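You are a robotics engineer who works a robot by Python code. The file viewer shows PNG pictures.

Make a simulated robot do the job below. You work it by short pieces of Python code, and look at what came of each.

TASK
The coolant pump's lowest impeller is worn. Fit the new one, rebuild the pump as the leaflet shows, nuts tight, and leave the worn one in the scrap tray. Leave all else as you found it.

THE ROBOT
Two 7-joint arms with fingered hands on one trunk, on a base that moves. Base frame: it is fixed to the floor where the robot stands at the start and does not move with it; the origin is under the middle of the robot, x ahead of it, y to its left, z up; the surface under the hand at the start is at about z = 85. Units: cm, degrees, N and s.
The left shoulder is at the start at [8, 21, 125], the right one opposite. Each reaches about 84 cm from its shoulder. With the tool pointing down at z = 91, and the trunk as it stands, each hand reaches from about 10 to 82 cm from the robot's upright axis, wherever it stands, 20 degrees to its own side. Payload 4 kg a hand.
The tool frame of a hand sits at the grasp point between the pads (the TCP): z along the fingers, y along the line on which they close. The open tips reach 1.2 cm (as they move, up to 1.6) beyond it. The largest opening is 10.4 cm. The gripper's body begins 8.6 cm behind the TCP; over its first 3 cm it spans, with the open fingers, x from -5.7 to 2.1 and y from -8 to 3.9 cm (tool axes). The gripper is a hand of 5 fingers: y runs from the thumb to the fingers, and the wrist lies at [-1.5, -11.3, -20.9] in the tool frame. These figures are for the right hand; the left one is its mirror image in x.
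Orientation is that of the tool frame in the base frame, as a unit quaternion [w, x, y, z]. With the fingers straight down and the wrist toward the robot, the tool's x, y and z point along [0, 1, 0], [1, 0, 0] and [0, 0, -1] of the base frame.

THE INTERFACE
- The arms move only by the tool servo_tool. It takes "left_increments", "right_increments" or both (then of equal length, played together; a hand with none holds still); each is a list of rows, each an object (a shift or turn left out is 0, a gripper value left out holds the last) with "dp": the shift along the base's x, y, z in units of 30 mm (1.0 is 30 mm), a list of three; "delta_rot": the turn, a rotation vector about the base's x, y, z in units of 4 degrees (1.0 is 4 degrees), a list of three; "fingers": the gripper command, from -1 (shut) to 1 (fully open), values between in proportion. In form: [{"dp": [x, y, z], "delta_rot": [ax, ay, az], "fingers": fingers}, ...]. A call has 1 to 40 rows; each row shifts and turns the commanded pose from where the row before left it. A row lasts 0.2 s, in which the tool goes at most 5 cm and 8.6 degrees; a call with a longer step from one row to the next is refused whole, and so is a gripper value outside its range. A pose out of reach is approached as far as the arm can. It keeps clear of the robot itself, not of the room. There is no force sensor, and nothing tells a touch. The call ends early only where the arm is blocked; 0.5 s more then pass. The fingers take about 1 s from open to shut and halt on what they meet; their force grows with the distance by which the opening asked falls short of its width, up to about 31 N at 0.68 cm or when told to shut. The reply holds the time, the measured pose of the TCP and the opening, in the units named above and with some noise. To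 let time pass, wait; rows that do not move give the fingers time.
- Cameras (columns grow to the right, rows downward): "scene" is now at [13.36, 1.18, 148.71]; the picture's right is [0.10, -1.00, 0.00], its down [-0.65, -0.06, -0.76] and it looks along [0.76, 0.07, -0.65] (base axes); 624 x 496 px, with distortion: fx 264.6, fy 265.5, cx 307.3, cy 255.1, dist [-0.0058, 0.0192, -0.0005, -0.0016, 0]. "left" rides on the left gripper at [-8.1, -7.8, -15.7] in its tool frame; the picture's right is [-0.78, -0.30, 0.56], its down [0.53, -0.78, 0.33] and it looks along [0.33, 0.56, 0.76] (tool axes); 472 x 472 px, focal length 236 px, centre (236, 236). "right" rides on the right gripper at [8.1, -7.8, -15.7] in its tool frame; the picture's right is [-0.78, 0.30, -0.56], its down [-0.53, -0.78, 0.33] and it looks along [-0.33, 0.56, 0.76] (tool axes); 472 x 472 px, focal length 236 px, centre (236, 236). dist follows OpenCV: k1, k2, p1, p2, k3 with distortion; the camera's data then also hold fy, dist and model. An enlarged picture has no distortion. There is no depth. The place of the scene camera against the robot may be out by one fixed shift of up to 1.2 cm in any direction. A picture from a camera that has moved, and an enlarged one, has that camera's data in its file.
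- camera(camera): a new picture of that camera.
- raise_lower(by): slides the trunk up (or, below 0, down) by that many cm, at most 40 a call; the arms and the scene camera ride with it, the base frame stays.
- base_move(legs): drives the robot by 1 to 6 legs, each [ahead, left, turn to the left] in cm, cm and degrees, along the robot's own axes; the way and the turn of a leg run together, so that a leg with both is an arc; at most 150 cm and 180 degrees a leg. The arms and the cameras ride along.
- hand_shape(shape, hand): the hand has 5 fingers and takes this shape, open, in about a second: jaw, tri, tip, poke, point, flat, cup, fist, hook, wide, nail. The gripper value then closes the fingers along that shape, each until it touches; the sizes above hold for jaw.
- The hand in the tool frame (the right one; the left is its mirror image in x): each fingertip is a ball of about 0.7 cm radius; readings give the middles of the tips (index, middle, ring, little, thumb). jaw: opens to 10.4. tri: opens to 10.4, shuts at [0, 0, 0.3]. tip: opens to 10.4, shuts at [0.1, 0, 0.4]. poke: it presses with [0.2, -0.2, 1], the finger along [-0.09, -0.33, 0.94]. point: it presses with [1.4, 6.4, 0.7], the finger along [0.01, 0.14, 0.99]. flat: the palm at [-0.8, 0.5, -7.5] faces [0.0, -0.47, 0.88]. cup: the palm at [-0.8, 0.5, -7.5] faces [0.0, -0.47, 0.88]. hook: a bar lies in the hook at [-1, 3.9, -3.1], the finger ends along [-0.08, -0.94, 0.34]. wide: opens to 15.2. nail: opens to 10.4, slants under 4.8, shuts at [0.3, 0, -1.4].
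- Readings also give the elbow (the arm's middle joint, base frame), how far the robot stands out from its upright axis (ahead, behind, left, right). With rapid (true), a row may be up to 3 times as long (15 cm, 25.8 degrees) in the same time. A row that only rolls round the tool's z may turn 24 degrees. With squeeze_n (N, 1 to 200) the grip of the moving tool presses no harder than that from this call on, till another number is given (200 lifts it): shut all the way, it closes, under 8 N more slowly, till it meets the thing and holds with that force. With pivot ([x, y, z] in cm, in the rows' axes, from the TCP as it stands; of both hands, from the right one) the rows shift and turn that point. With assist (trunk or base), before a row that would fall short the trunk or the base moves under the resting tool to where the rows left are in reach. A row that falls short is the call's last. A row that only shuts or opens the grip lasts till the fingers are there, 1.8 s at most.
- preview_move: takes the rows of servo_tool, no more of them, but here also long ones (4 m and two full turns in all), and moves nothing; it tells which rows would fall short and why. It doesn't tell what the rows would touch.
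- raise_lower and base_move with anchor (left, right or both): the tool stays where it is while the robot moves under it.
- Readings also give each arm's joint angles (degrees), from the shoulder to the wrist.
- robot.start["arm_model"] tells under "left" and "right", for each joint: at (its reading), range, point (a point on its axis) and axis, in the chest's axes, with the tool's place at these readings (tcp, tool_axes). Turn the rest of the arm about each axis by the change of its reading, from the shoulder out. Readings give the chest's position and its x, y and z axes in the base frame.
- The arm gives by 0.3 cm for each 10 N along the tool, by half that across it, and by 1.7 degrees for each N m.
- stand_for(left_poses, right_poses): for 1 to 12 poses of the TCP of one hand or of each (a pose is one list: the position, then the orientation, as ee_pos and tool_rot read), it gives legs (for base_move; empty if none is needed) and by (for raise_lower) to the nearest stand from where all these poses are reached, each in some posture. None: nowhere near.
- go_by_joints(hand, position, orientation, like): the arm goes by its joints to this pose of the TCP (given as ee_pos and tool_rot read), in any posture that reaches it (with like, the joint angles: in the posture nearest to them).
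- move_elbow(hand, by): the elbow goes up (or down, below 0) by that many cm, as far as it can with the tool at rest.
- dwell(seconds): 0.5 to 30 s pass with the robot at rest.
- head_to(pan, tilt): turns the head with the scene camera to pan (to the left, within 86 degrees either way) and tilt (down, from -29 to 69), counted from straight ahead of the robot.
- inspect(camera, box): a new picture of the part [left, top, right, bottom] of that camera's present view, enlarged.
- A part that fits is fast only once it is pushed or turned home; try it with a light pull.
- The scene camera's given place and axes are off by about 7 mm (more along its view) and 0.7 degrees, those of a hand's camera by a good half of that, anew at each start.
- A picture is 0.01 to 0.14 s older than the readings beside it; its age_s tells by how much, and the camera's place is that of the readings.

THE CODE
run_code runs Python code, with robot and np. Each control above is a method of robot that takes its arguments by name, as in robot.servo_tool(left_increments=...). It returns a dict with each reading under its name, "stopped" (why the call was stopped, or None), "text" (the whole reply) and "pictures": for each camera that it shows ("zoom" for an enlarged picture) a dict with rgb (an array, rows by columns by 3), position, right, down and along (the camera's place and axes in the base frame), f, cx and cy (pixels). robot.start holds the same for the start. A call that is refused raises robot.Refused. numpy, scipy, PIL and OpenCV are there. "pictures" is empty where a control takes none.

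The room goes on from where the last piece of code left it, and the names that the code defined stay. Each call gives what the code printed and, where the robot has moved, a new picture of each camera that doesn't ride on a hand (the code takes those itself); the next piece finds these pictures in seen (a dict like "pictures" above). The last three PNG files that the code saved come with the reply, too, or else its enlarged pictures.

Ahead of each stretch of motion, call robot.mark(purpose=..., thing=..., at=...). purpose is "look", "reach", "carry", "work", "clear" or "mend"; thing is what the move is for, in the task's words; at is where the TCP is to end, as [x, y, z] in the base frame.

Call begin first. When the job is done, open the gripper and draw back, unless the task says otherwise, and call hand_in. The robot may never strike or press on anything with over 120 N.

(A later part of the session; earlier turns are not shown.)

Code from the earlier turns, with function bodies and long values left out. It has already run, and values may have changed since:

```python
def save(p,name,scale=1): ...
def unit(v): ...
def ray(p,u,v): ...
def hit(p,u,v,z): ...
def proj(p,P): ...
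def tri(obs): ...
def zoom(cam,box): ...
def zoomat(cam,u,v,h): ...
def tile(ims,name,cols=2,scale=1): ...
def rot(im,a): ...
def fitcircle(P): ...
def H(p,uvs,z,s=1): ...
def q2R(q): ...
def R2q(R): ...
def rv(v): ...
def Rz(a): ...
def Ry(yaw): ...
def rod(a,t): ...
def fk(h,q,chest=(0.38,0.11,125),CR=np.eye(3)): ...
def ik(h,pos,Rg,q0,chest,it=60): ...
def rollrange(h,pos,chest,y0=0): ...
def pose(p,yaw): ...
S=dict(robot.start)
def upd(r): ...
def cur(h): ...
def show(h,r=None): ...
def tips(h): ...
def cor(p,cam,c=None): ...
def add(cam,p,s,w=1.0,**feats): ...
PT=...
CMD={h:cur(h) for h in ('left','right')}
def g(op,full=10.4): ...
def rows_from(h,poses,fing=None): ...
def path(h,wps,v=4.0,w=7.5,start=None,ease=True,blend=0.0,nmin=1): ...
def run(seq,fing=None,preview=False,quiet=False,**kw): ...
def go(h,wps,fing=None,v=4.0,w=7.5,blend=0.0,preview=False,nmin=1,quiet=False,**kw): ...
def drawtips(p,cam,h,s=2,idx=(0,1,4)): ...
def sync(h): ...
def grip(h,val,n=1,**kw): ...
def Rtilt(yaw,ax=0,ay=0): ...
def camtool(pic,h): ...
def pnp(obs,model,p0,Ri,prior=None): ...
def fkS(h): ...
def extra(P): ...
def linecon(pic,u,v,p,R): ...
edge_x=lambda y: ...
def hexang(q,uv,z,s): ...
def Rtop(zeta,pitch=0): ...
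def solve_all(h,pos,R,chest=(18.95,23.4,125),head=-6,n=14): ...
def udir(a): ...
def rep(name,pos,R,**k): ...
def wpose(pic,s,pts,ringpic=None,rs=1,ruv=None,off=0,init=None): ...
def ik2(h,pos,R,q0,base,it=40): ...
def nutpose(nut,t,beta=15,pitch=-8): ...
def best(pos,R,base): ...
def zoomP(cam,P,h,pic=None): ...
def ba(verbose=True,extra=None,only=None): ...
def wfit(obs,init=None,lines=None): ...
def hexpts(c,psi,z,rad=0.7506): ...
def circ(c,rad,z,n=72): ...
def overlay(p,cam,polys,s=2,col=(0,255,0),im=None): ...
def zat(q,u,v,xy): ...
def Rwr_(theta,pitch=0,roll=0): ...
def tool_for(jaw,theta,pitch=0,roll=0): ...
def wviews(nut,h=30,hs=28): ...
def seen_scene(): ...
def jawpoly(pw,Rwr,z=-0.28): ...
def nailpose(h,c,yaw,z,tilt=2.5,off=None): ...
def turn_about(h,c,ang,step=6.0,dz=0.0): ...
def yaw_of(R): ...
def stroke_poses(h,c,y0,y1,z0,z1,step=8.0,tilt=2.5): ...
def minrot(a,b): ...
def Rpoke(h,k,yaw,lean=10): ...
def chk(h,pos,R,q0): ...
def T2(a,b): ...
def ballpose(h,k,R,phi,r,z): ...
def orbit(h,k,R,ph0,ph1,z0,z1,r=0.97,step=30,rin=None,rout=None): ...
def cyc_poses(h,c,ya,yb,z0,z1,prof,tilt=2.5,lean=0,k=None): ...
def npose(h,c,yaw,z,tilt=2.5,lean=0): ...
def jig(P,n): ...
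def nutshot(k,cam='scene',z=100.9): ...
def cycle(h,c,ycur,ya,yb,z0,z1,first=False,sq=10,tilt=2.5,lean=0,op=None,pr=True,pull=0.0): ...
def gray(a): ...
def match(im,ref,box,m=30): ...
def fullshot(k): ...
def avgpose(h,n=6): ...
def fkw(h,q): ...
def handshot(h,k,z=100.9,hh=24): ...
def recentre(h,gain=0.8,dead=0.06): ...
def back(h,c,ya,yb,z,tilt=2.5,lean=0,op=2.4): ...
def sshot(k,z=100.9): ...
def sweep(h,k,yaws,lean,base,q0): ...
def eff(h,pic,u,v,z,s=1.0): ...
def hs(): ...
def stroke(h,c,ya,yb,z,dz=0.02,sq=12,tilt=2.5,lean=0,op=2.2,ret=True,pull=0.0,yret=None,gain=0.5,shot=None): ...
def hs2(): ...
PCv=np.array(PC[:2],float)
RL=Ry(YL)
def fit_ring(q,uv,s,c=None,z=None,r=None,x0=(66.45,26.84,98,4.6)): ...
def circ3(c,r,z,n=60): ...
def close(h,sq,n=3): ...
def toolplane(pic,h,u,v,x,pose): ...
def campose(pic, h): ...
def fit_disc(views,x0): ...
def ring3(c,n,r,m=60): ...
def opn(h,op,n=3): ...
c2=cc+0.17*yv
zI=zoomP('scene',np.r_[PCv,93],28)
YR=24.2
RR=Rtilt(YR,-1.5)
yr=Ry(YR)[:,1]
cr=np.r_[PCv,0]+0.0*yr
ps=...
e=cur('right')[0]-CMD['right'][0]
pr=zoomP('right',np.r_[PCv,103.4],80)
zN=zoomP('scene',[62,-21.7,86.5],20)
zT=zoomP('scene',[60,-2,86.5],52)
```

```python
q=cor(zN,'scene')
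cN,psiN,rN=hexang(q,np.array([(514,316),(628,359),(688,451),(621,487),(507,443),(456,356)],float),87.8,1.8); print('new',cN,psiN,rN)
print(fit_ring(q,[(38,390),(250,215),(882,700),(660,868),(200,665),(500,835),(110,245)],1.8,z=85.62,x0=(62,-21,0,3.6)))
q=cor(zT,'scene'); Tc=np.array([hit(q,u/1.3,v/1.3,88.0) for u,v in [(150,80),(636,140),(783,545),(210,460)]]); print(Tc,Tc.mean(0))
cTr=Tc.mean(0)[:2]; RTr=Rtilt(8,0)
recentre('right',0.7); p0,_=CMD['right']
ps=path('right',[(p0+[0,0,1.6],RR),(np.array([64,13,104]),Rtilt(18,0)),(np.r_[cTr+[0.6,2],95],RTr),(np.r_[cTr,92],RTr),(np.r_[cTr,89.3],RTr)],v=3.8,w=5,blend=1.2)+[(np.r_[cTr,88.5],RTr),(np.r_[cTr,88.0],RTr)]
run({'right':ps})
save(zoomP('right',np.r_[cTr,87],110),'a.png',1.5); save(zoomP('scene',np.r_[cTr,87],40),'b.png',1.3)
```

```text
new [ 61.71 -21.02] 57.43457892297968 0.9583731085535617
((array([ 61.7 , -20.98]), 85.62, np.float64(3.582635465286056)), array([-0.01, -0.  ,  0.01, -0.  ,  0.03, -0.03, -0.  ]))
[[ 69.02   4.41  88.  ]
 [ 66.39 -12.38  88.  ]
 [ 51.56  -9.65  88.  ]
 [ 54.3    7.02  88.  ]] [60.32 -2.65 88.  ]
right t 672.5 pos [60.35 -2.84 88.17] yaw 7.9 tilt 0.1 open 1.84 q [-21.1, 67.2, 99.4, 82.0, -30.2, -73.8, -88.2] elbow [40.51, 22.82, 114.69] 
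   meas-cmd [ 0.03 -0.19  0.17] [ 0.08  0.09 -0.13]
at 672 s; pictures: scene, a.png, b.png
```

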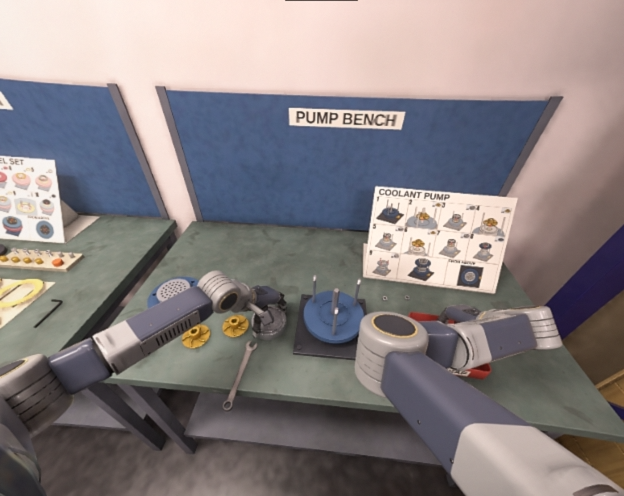

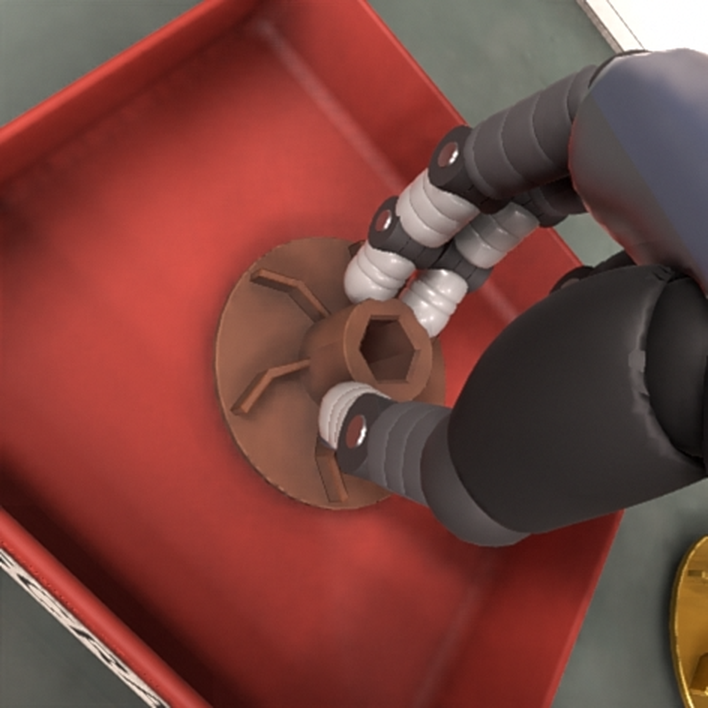

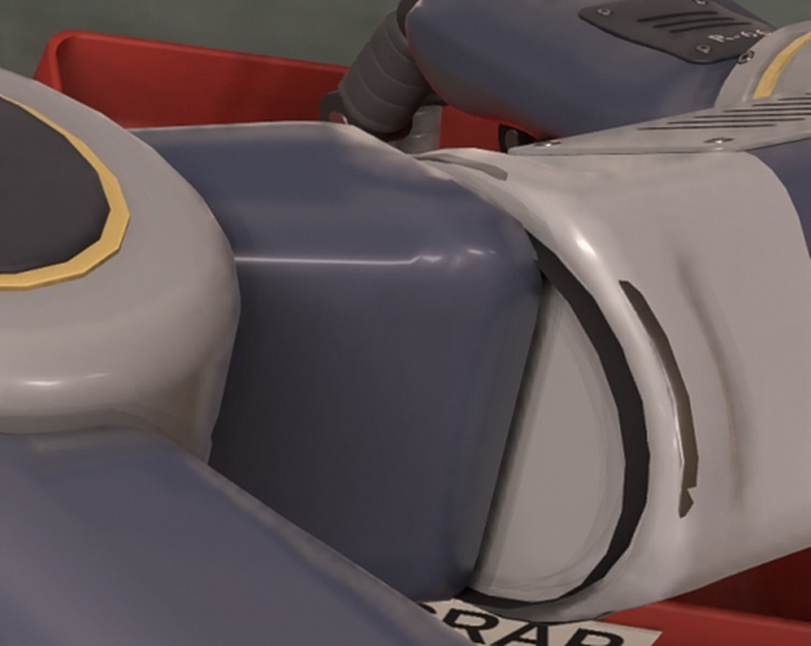

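```python
p0,_=CMD['right']; p0=p0+[0,0,-0.25]
run({'right':[(p0,RTr)]})
robot.mark(purpose='clear',thing='worn impeller',at=[60.5,-4,93])
opn('right',4.6,3); print(S['right_fingertips'])
recentre('right',0.7); p0,_=CMD['right']
robot.mark(purpose='reach',thing='new impeller',at=[61.7,-21,87.5])
RN=Rtilt(-2.6,0); cn=np.r_[cN,0]+0.12*RN[:,1]
ps=path('right',[(p0+[0,0,4.5],RTr),(np.array([61,-11,94]),Rtilt(2,0)),(cn+[0,0,93],RN),(cn+[0,0,91.0],RN)],v=3.5,blend=1.0)
run({'right':ps})
pr=zoomP('right',np.r_[cN,87],70)
save({'rgb':overlay(pr,'right',[circ3(cN,1.33,87.8),hexpts(cN,psiN,87.8,0.96),circ3(cN,3.58,85.62)])},'a.png')
save(robot.camera(camera='right')['pictures']['right'],'b.png',1.3)
```

```text
right t 672.8 pos [60.44 -2.74 88.14] yaw 7.9 tilt 0.0 open 1.84 q [-21.0, 67.0, 99.4, 81.8, -30.1, -73.8, -88.2] elbow [40.89, 22.23, 114.37] 
   meas-cmd [ 0.12 -0.09  0.39] [ 0.    0.   -0.13]
[[0.9, 2.96, 0.39], [-0.88, 3.02, 0.39], [-2.58, -0.73, -5.64], [-3.7, -0.82, -6.27], [0.07, -3.08, 0.25]]
right t 677.8 pos [ 62.02 -21.08  91.  ] yaw -2.6 tilt 0.2 open 4.69 q [11.9, 72.6, 89.7, 52.8, -38.8, -69.6, -79.3] elbow [42.86, 6.62, 116.98] 
   meas-cmd [ 0.19 -0.05  0.  ] [ 0.16 -0.    0.01]
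at 678 s; pictures: scene, a.png, b.png
```

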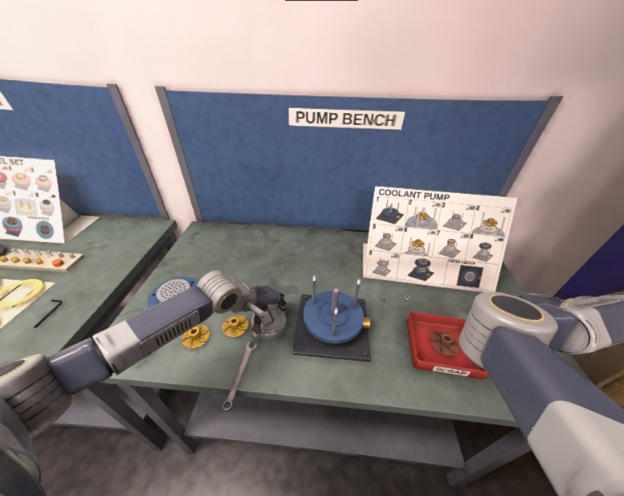

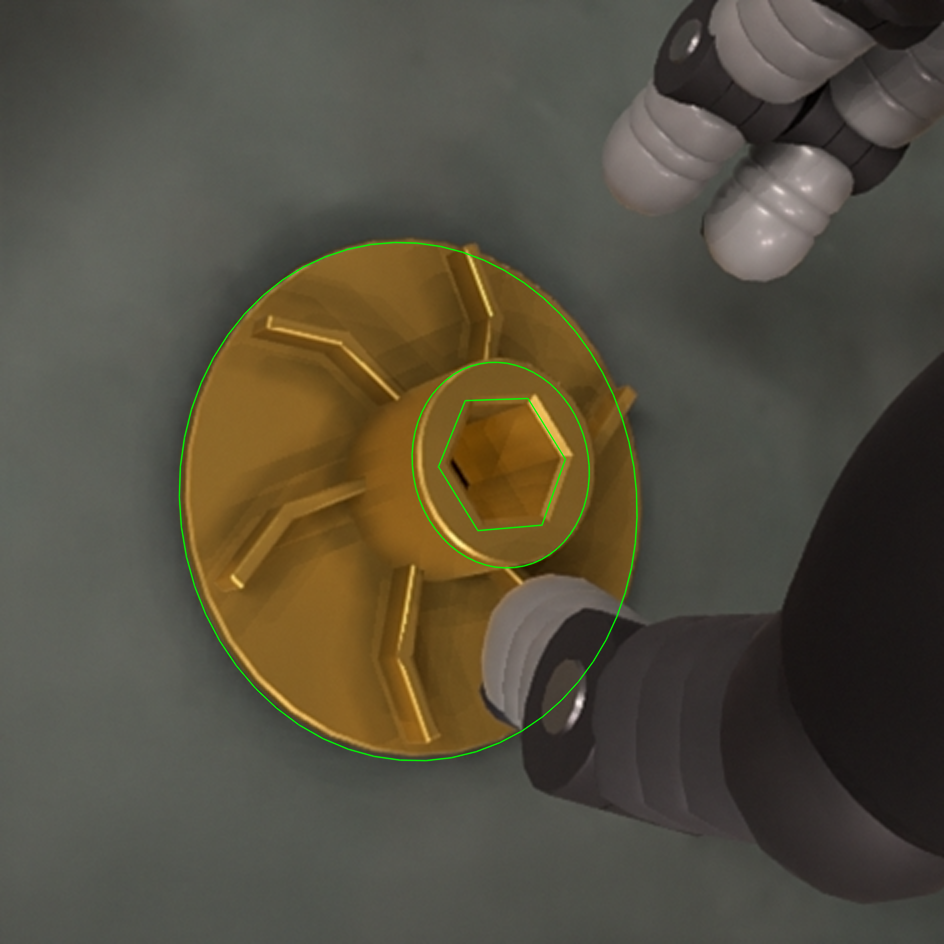

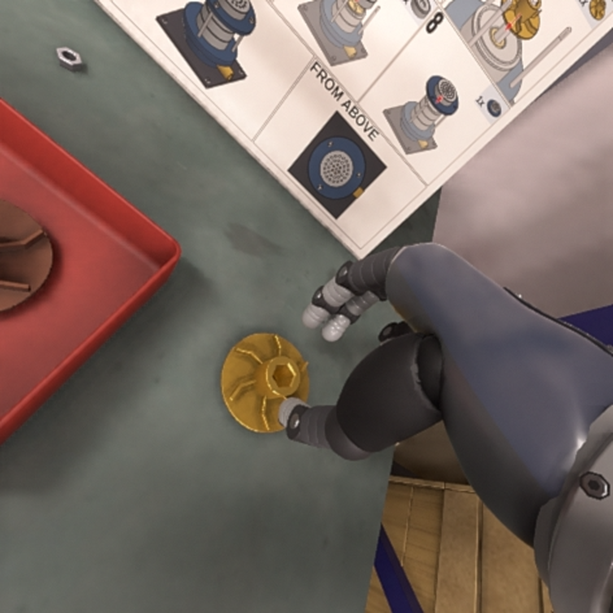

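```python
recentre('right',1.0)
cn=cn+[0.03,-0.04,0]
run({'right':[(cn+[0,0,z],RN) for z in (90.2,88.9,88.0,87.55)]})
r=close('right',15,6); print(S['right_opening'],S['right_fingertips'],cur('right')[0]-CMD['right'][0])
robot.mark(purpose='carry',thing='new impeller',at=[66.5,26.8,93.5])
p0,_=CMD['right']; RR0=Rtilt(YR,0); cr=np.r_[PCv,0]+0.12*yr
ps=[(p0+[0,0,0.5],RN)]
ps+=path('right',[(p0+[0,0.3,5],RN),(np.array([63,-4,100]),Rtilt(6,0)),(np.array([65.8,17,106]),Rtilt(20,0)),(cr+[0,0,106],RR0),(cr+[0,0,104.3],RR0)],v=3.8,w=5,blend=1.2,start=ps[-1])
run({'right':ps})
print(S['right_opening'],S['right_fingertips'])
pr=zoomP('right',cur('right')[0]+[0,0,-1.2],72); save(pr,'a.png',2.2)
save(robot.camera(camera='left')['pictures']['left'],'b.png',1.3)
```

```text
right t 678.9 pos [ 61.6  -20.95  87.69] yaw -2.6 tilt 0.2 open 4.69 q [13.3, 69.2, 90.3, 49.3, -36.3, -66.1, -80.4] elbow [42.2, 6.22, 115.39] 
   meas-cmd [-0.26  0.12  0.14] [ 0.16 -0.    0.01]
2.06 [[0.94, 1.35, 0.35], [-0.85, 1.56, 0.32], [-2.55, -0.59, -6.48], [-3.59, -0.72, -7.01], [-0.02, -1.98, 0.28]] [-0.24  0.1   0.11]
right t 686.6 pos [ 66.43  26.87 104.42] yaw 24.2 tilt 0.2 open 1.91 q [-57.0, 82.7, 82.6, 83.6, -50.8, -75.6, -58.0] elbow [31.95, 38.09, 121.68] 
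   meas-cmd [-0.13 -0.02  0.12] [-0.16 -0.03  0.04]
1.91 [[0.95, 1.43, 0.43], [-0.92, 1.41, 0.39], [-2.53, -0.49, -6.58], [-3.68, -0.56, -7.13], [-0.02, -1.98, 0.28]]
at 687 s; pictures: scene, a.png, b.png
```

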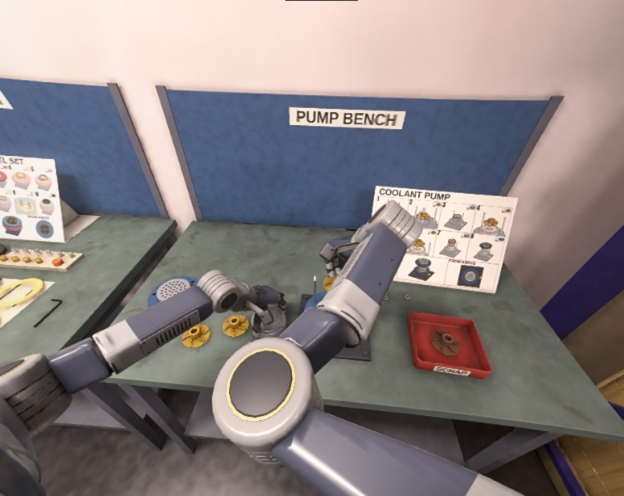

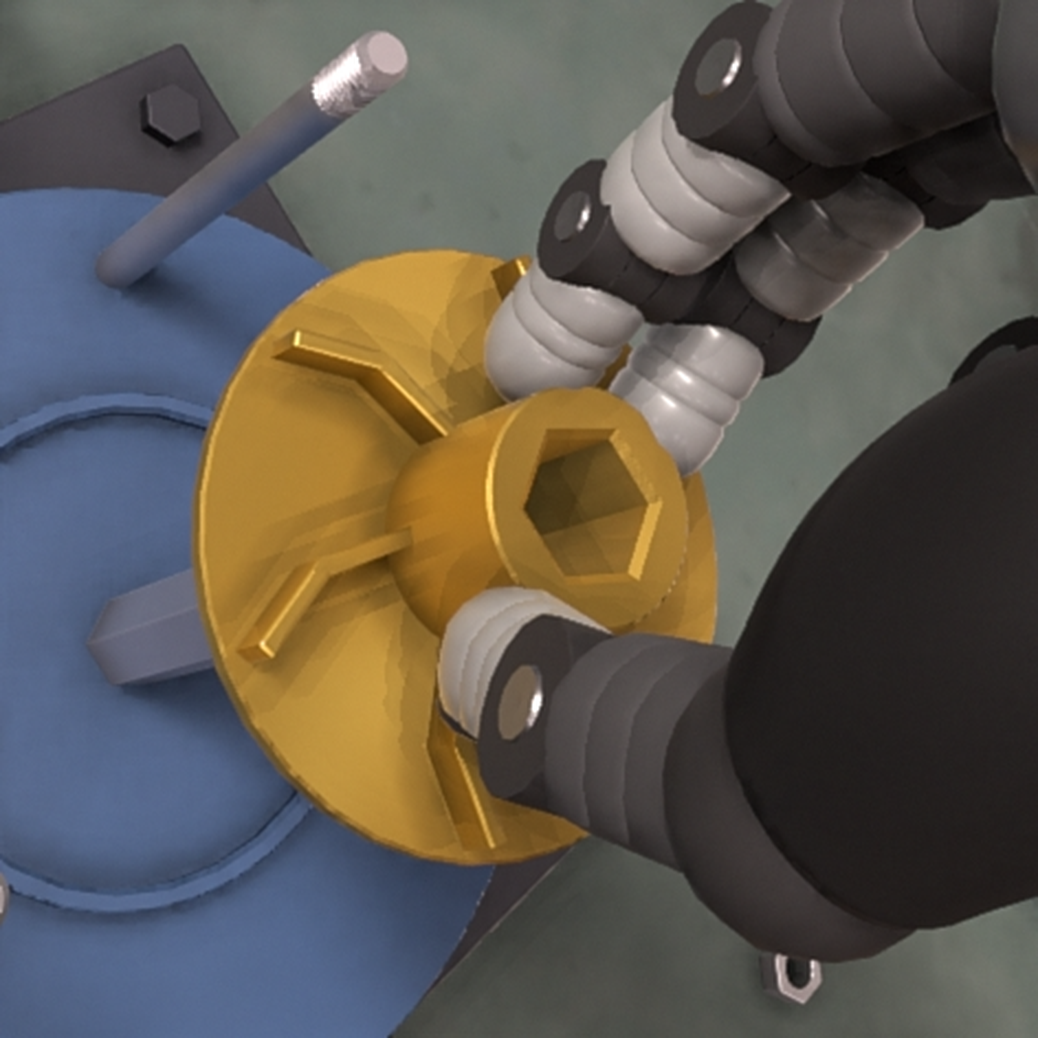

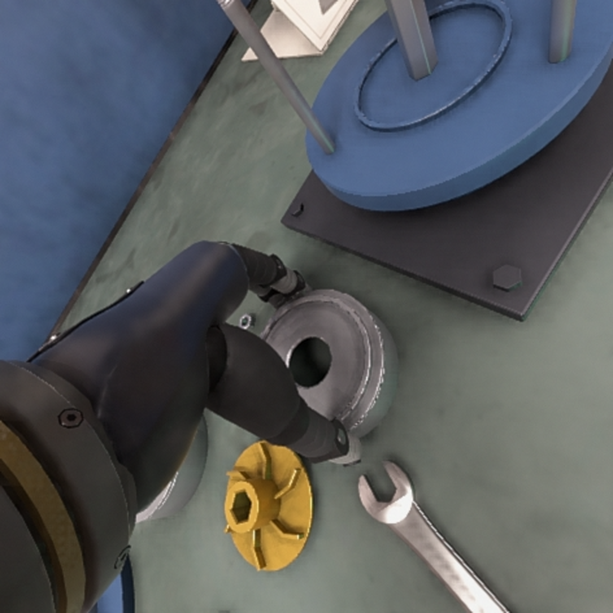

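```python
def imp_pose(pic,h,s,hub,disc,hexc,x0=None):
    q=cor(pic,h); p,R=cur(h)
    c,n=fit_disc([(q,s,[(1.33,0,hub),(3.58,-2.2,disc)])],list(p+[0,0,0.2])+[0,0] if x0 is None else x0)
    o=np.array(q['position']); X=[]
    for u,v in hexc:
        d=ray(q,u/s,v/s); X.append(o+d*((c-o)@n)/(d@n))
    X=np.array(X); ch=X.mean(0); Y=(X-ch)@minrot([0,0,1],n)
    psi=np.degrees(np.angle(np.exp(6j*np.arctan2(Y[:,1],Y[:,0])).mean()))/6%60
    print('hex centre',ch.round(2),'psi',round(psi,1),'r',np.linalg.norm(Y,axis=1).mean().round(2),'in tool',(R.T@(c-p)).round(2),(R.T@n).round(3))
    return c,n,psi
cI,nI,psiI=imp_pose(pr,'right',2.2,[(487,495),(575,388),(688,520),(520,408),(672,590),(505,570)],[(198,520),(430,250),(260,345),(235,700),(350,830),(480,863),(717,580),(700,480)],[(546,429),(615,429),(662,503),(639,580),(566,576),(523,507)])
q=cor(pr,'right'); print('rod C seen',hit(q,384/2.2,54/2.2,101.07),PT['C'])
print('base ring',fit_ring(q,[(0,440),(110,393),(200,403),(0,872),(130,912),(250,872),(305,815)],2.2,z=91.18,x0=(66.4,26.8,0,4.2)))
save({'rgb':overlay(pr,'right',[ring3(cI,nI,1.33),ring3(cI-2.2*nI,nI,3.58),hexpts(PCv,24.2,90.85,0.81),circ3(PT['C'],0.3,101.07)],s=2.2)},'a.png')
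```

```text
centre [ 66.42  26.69 104.44] normal [ 0.   -0.02  1.  ] tilt 1.0 toward -83.4 rms 0.02
hex centre [ 66.48  26.72 104.44] psi 24.4 r 0.94 in tool [-0.15 -0.08 -0.02] [-0.02 -0.01 -1.  ]
rod C seen [ 70.43  32.19 101.07] [ 70.31  32.19 101.07]
base ring ((array([66.7, 26.8]), 91.18, np.float64(4.202970453234274)), array([-0.05,  0.04,  0.02, -0.01,  0.05,  0.03, -0.07]))
at 687 s; pictures: a.png
```

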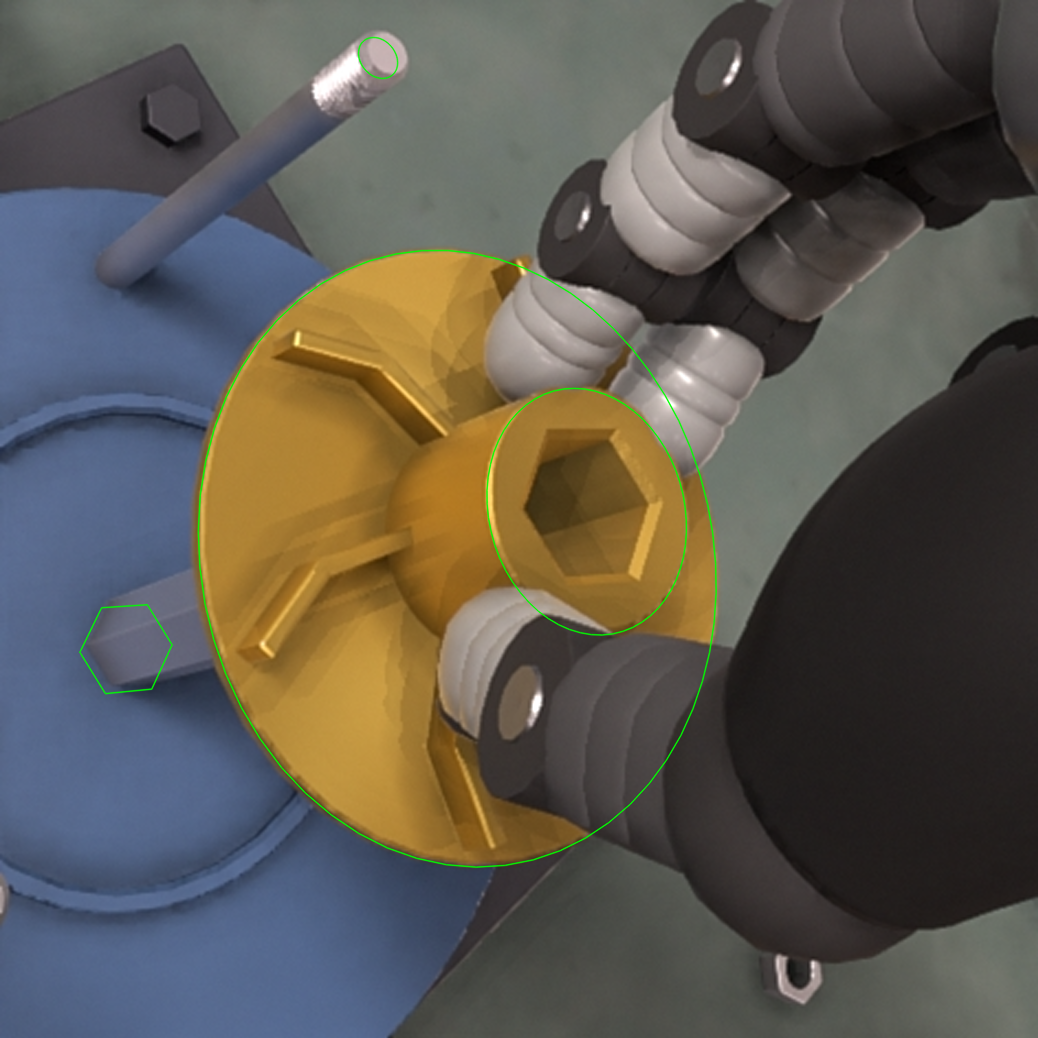

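```python
robot.mark(purpose='work',thing='new impeller',at=[66.5,26.8,93.6])
p0,_=CMD['right']; b=np.r_[p0[:2]+[0.13,0.08],0]; dzc=p0[2]-cur('right')[0][2]
run({'right':[(b+[0,0,z+dzc],RR0) for z in (103.8,103.2,102.8,102.4,102.0,101.5,101.0)]})
print(S['right_opening'],S['right_fingertips'])
pr2=zoomP('right',cur('right')[0]+[0,0,-1.2],72); save(pr2,'a.png',1.8)
```

```text
right t 688.5 pos [ 66.54  26.93 101.11] yaw 24.2 tilt 0.1 open 1.9 q [-57.0, 78.7, 84.8, 82.5, -47.1, -72.6, -58.7] elbow [31.62, 37.49, 119.74] 
   meas-cmd [-0.15 -0.04  0.23] [-0.1   0.06  0.04]
1.9 [[0.96, 1.38, 0.34], [-0.92, 1.41, 0.39], [-2.53, -0.49, -6.58], [-3.68, -0.56, -7.13], [-0.02, -1.98, 0.28]]
at 688 s; pictures: scene, a.png
```

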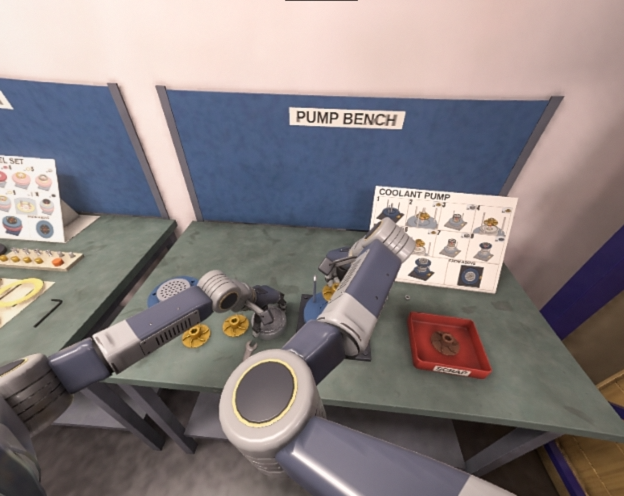

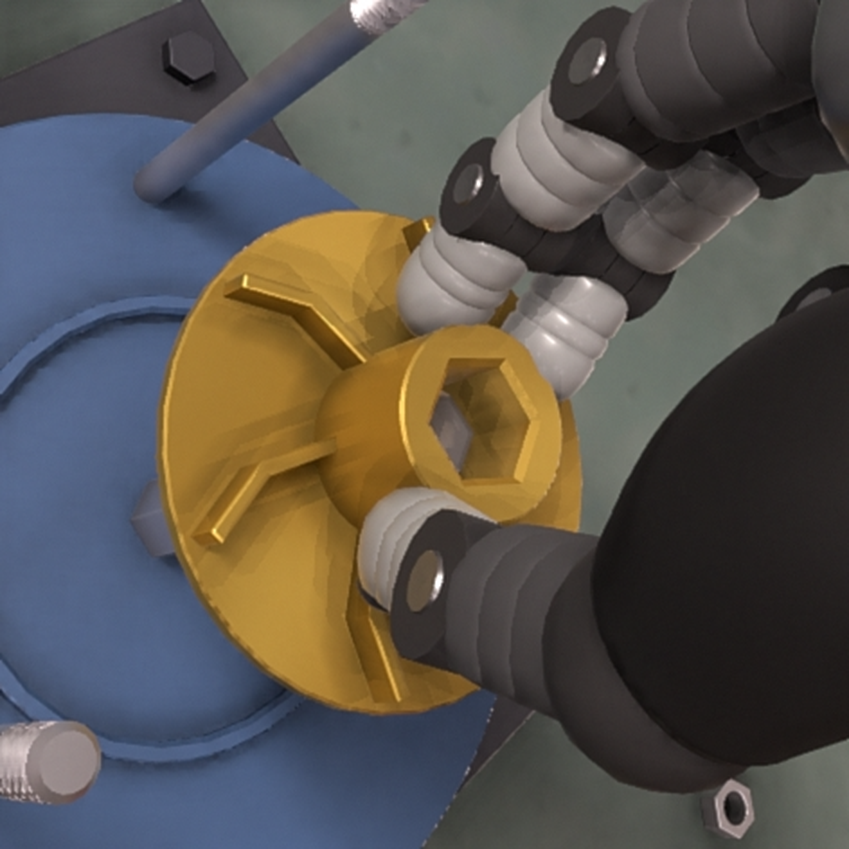

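```python
run({'right':[(b+[0,0,z+dzc],RR0) for z in (100.2,99.0,97.6,96.2,95.0,94.2,93.7,93.4)]})
print(S['right_opening'],S['right_fingertips'])
pr2=zoomP('right',np.r_[PCv,92.6],80)
save({'rgb':overlay(pr2,'right',[circ3(PCv,1.33,93.63),circ3(PCv,3.58,91.43),circ3(PCv,4.2,91.18)],s=2)},'a.png')
save(zoomP('left',np.r_[PCv,92],60),'b.png',1.5)
```

```text
right t 690.2 pos [66.42 26.95 93.57] yaw 24.2 tilt 0.2 open 1.81 q [-57.0, 70.9, 91.0, 79.0, -39.2, -64.7, -61.7] elbow [30.73, 36.86, 116.32] 
   meas-cmd [-0.27 -0.02  0.29] [-0.12 -0.19  0.04]
1.81 [[0.75, 1.39, 0.41], [-0.92, 1.41, 0.39], [-2.53, -0.49, -6.58], [-3.68, -0.56, -7.13], [-0.02, -1.98, 0.28]]
at 690 s; pictures: scene, a.png, b.png
```

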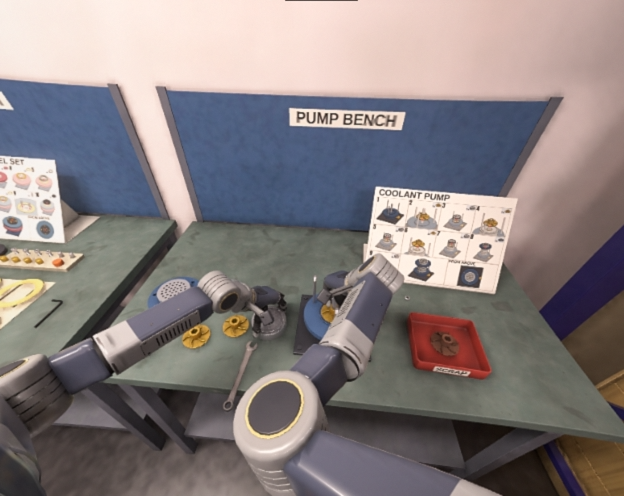

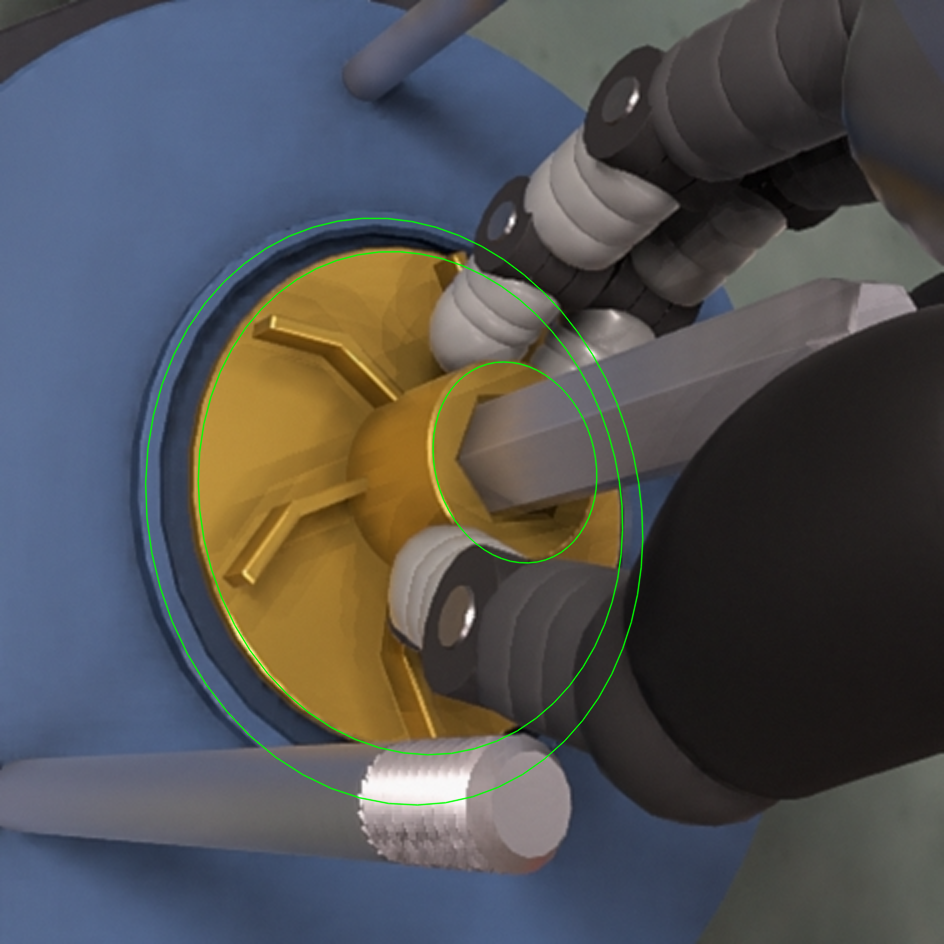

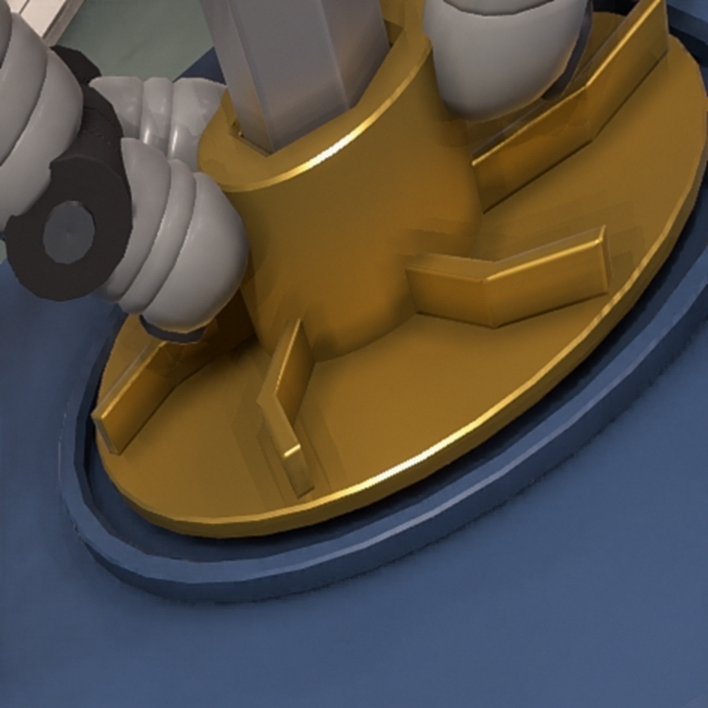

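```python
robot.mark(purpose='clear',thing='new impeller',at=[72,0,101])
opn('right',4.6,3); print(S['right_fingertips'])
recentre('right',0.7)
ps=[(cr+[0,0,z],RR0) for z in (94.3,96,98.5,101.2)]
ps+=path('right',[(cr+[0,0,105],RR0),(np.array([68,14,104.5]),Rtilt(20,0)),(np.array([71,-1,101]),Rtilt(15,2))],v=4,blend=1.0,start=ps[-1])
run({'right':ps})
zI2=zoomP('scene',np.r_[PCv,93],28)
tile([zI,zI2],'a.png',2,1.4)
```

```text
[[0.8, 3.08, 0.3], [-0.84, 2.98, 0.42], [-2.44, -0.63, -5.6], [-3.64, -0.88, -6.15], [0.03, -3.14, 0.24]]
right t 695.5 pos [ 70.73  -1.18 101.01] yaw 15.3 tilt 2.1 open 4.65 q [-13.7, 82.0, 84.1, 61.2, -47.1, -78.8, -70.9] elbow [43.88, 19.61, 121.59] 
   meas-cmd [-0.27 -0.18  0.01] [0.09 0.14 0.27]
at 695 s; pictures: scene, a.png
```

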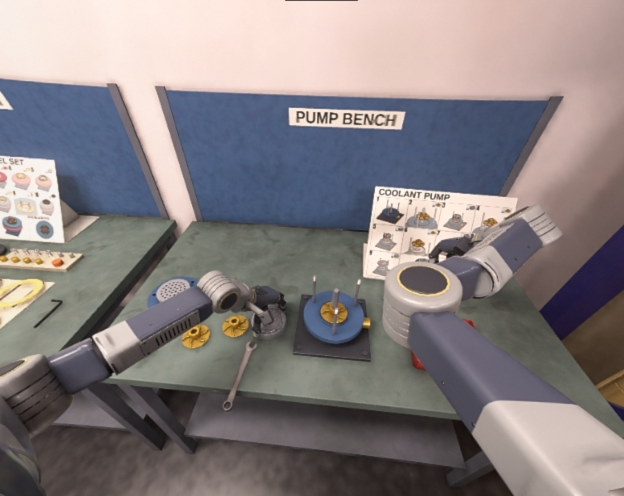

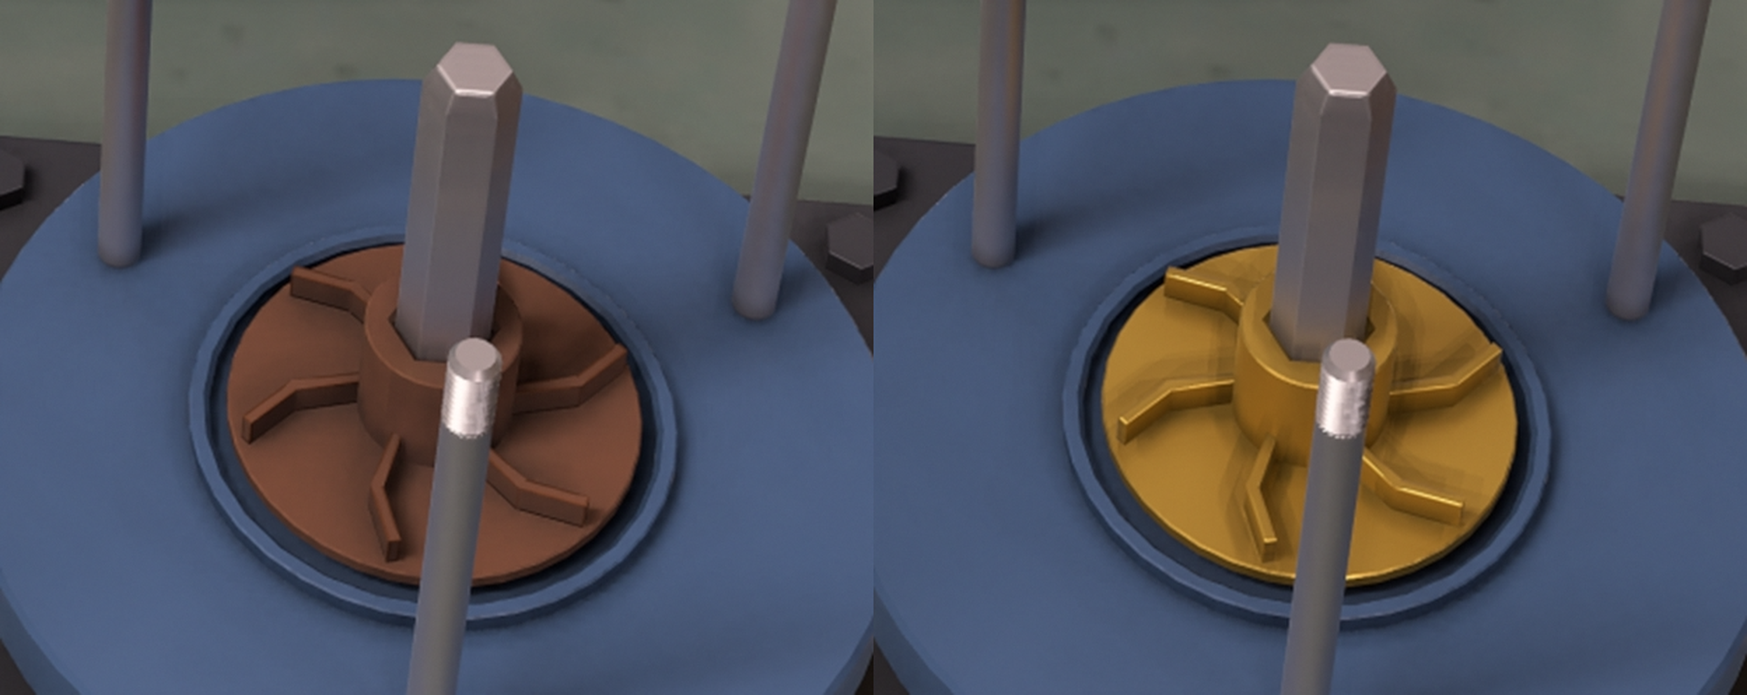

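```python
robot.mark(purpose='carry',thing='chamber',at=[66.5,26.8,93.2])
p0,_=CMD['left']
ps=[(p0+[0,0,0.4],RL)]
ps+=path('left',[(p0+[0,0,6],RL),(np.array([66.5,44.0,100]),RL),(np.array([66.5,38,105.2]),RL),(c2+[0,0,105.4],RL),(c2+[0,0,103.9],RL)],v=3.3,w=5,blend=0.9,start=ps[-1])
run({'left':ps})
print(S['left_opening'],S['left_fingertips'])
pl=zoomP('left',cur('left')[0]+[0,0,-0.5],90); save(pl,'a.png',2.2)
ps_=zoomP('scene',cur('left')[0]+[0,0,-1.5],32); save(ps_,'b.png',1.7)
```

```text
left t 698.7 pos [ 66.59  26.68 103.82] yaw -35.7 tilt 0.0 open 8.88 q [16.1, 78.7, -78.5, 78.5, 57.0, -66.9, 32.9] elbow [47.45, 62.27, 119.82] 
   meas-cmd [ 0.   -0.06 -0.08] [0.   0.   0.06]
8.88 [[-1.0, 4.78, 0.48], [0.93, 5.03, 0.39], [2.54, -0.34, -6.56], [3.65, -0.53, -6.95], [0.02, -5.51, 0.25]]
at 699 s; pictures: scene, a.png, b.png
```

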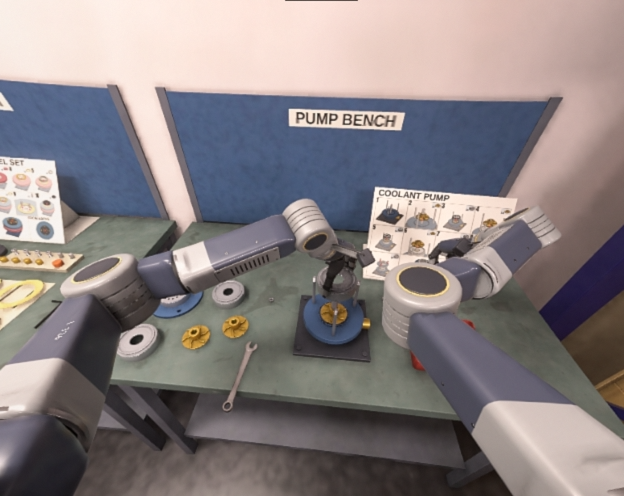

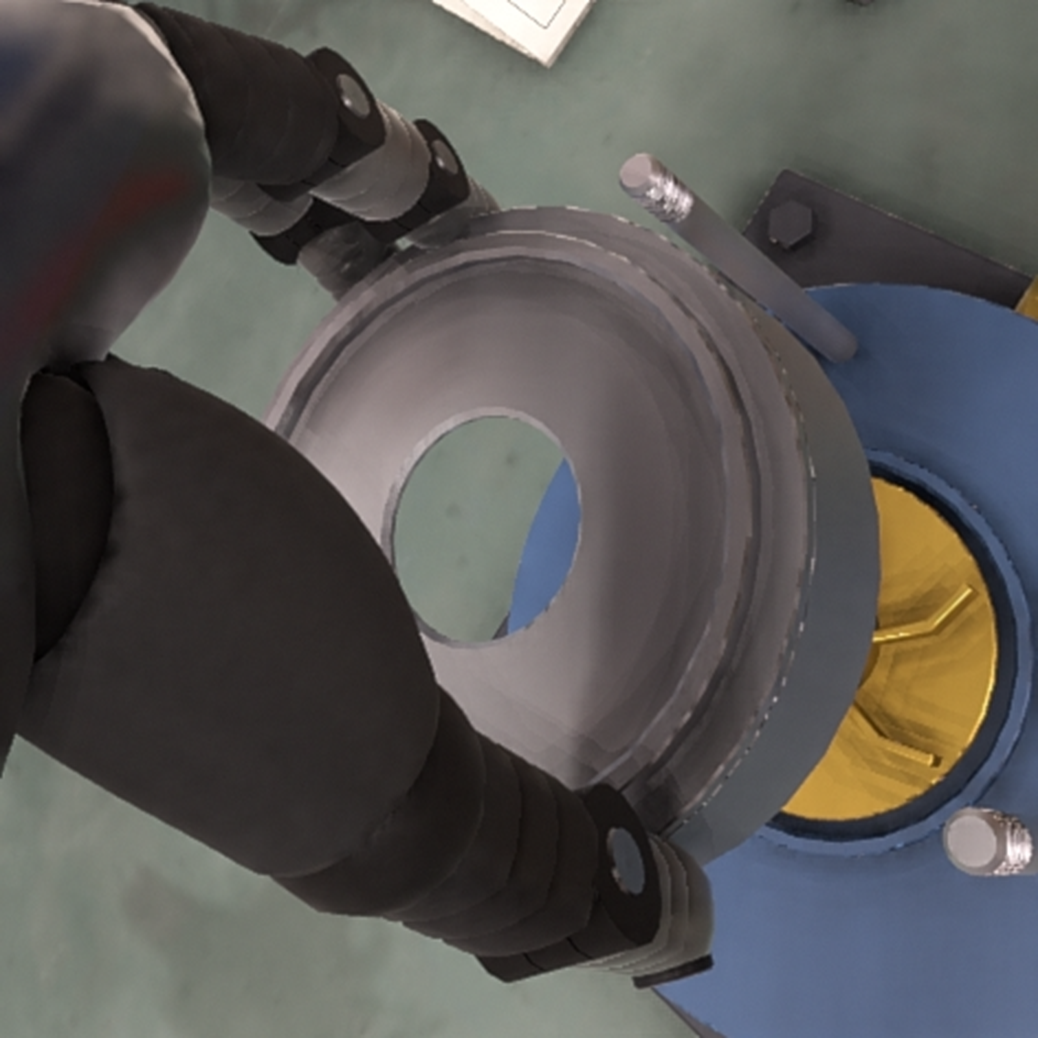

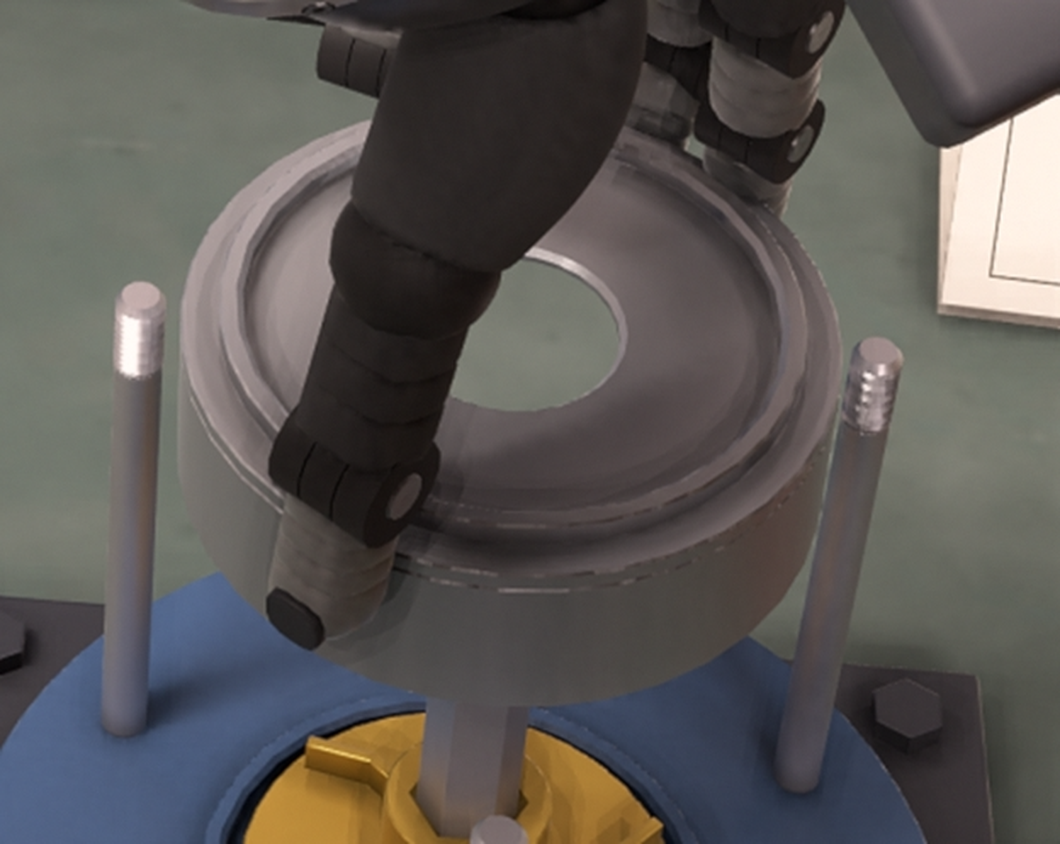

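```python
vL=(cor(pl,'left'),2.2,[(4.72,0,[(268,412),(335,302),(400,252),(545,206),(640,225),(720,275),(780,370),(810,480),(803,600),(765,715),(705,803)]),(1.69,0,[(381,540),(490,407),(582,510),(470,648),(420,440),(560,440),(555,595)])])
vS=(cor(ps_,'scene'),1.7,[(4.72,0,[(181,325),(220,215),(330,133),(790,228),(841,370),(810,455),(700,545),(530,577),(430,565),(230,440)]),(1.69,0,[(628,335),(540,249),(525,411),(600,385),(600,283)])])
c_,n_=fit_disc([vL],[66.4,26.8,104.3,0,0]); fit_disc([vS],[66.4,26.8,104.3,0,0]); c6,n6=fit_disc([vL,vS],[66.4,26.8,104.3,0,0])
q=cor(pl,'left'); print('rods',hit(q,637/2.2,173/2.2,101.07)[:2]-PT['B'][:2],hit(q,972/2.2,843/2.2,101.07)[:2]-PT['A'][:2])
q=cor(ps_,'scene'); print('rods',hit(q,879/1.7,352/1.7,101.07)[:2]-PT['B'][:2],hit(q,141/1.7,297/1.7,101.07)[:2]-PT['C'][:2])
p,R=cur('left'); print('in tool',(R.T@(c6-p)).round(2),(R.T@n6).round(3),'bottom',(c6-2.8*n6).round(2))
```

```text
centre [ 66.38  26.97 104.44] normal [0.01 0.01 1.  ] tilt 1.0 toward 55.6 rms 0.044
centre [ 66.42  27.05 104.39] normal [-0.01  0.01  1.  ] tilt 1.0 toward 123.7 rms 0.026
centre [ 66.43  27.01 104.37] normal [-0.01  0.01  1.  ] tilt 0.8 toward 110.6 rms 0.047
rods [-0.06  0.03] [-0.01  0.02]
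rods [ 0.02 -0.  ] [ 0.03 -0.02]
in tool [ 0.17 -0.32 -0.55] [ 0.01 -0.01 -1.  ] bottom [ 66.45  26.97 101.57]
at 699 s; pictures: none, as the robot has not moved
```

```python
OFFch=cur('left')[1].T@(c6-cur('left')[0])
recentre('left',1.0,0)
b=np.r_[PCv,0]-RL@OFFch*[1,1,0]
robot.mark(purpose='work',thing='chamber',at=[66.5,26.8,93.1])
run({'left':[(b+[0,0,z],RL) for z in (103.0,101.4,99.4,97.4,95.7,94.5,93.8)]})
pl=zoomP('left',np.r_[PCv,94.3],90); ps_=zoomP('scene',np.r_[PCv,92.5],32)
save({'rgb':overlay(pl,'left',[circ3(PCv,4.72,cur('left')[0][2]+0.55),circ3(PCv,1.69,cur('left')[0][2]+0.55)]+[circ3(PT[k],0.3,101.07) for k in 'A'])},'a.png')
save({'rgb':overlay(ps_,'scene',[circ3(PCv,4.72,cur('left')[0][2]+0.55),circ3(PCv,4.72,cur('left')[0][2]+0.55-2.8)]+[circ3(PT[k],0.3,101.07) for k in 'A'],s=1.7)},'b.png')
```

```text
left t 700.6 pos [66.55 26.5  93.98] yaw -35.7 tilt 0.0 open 8.76 q [16.0, 69.5, -86.3, 74.5, 49.0, -56.0, 34.8] elbow [46.64, 62.12, 115.21] 
   meas-cmd [-0.06 -0.01  0.18] [0.   0.   0.06]
at 701 s; pictures: scene, a.png, b.png
```

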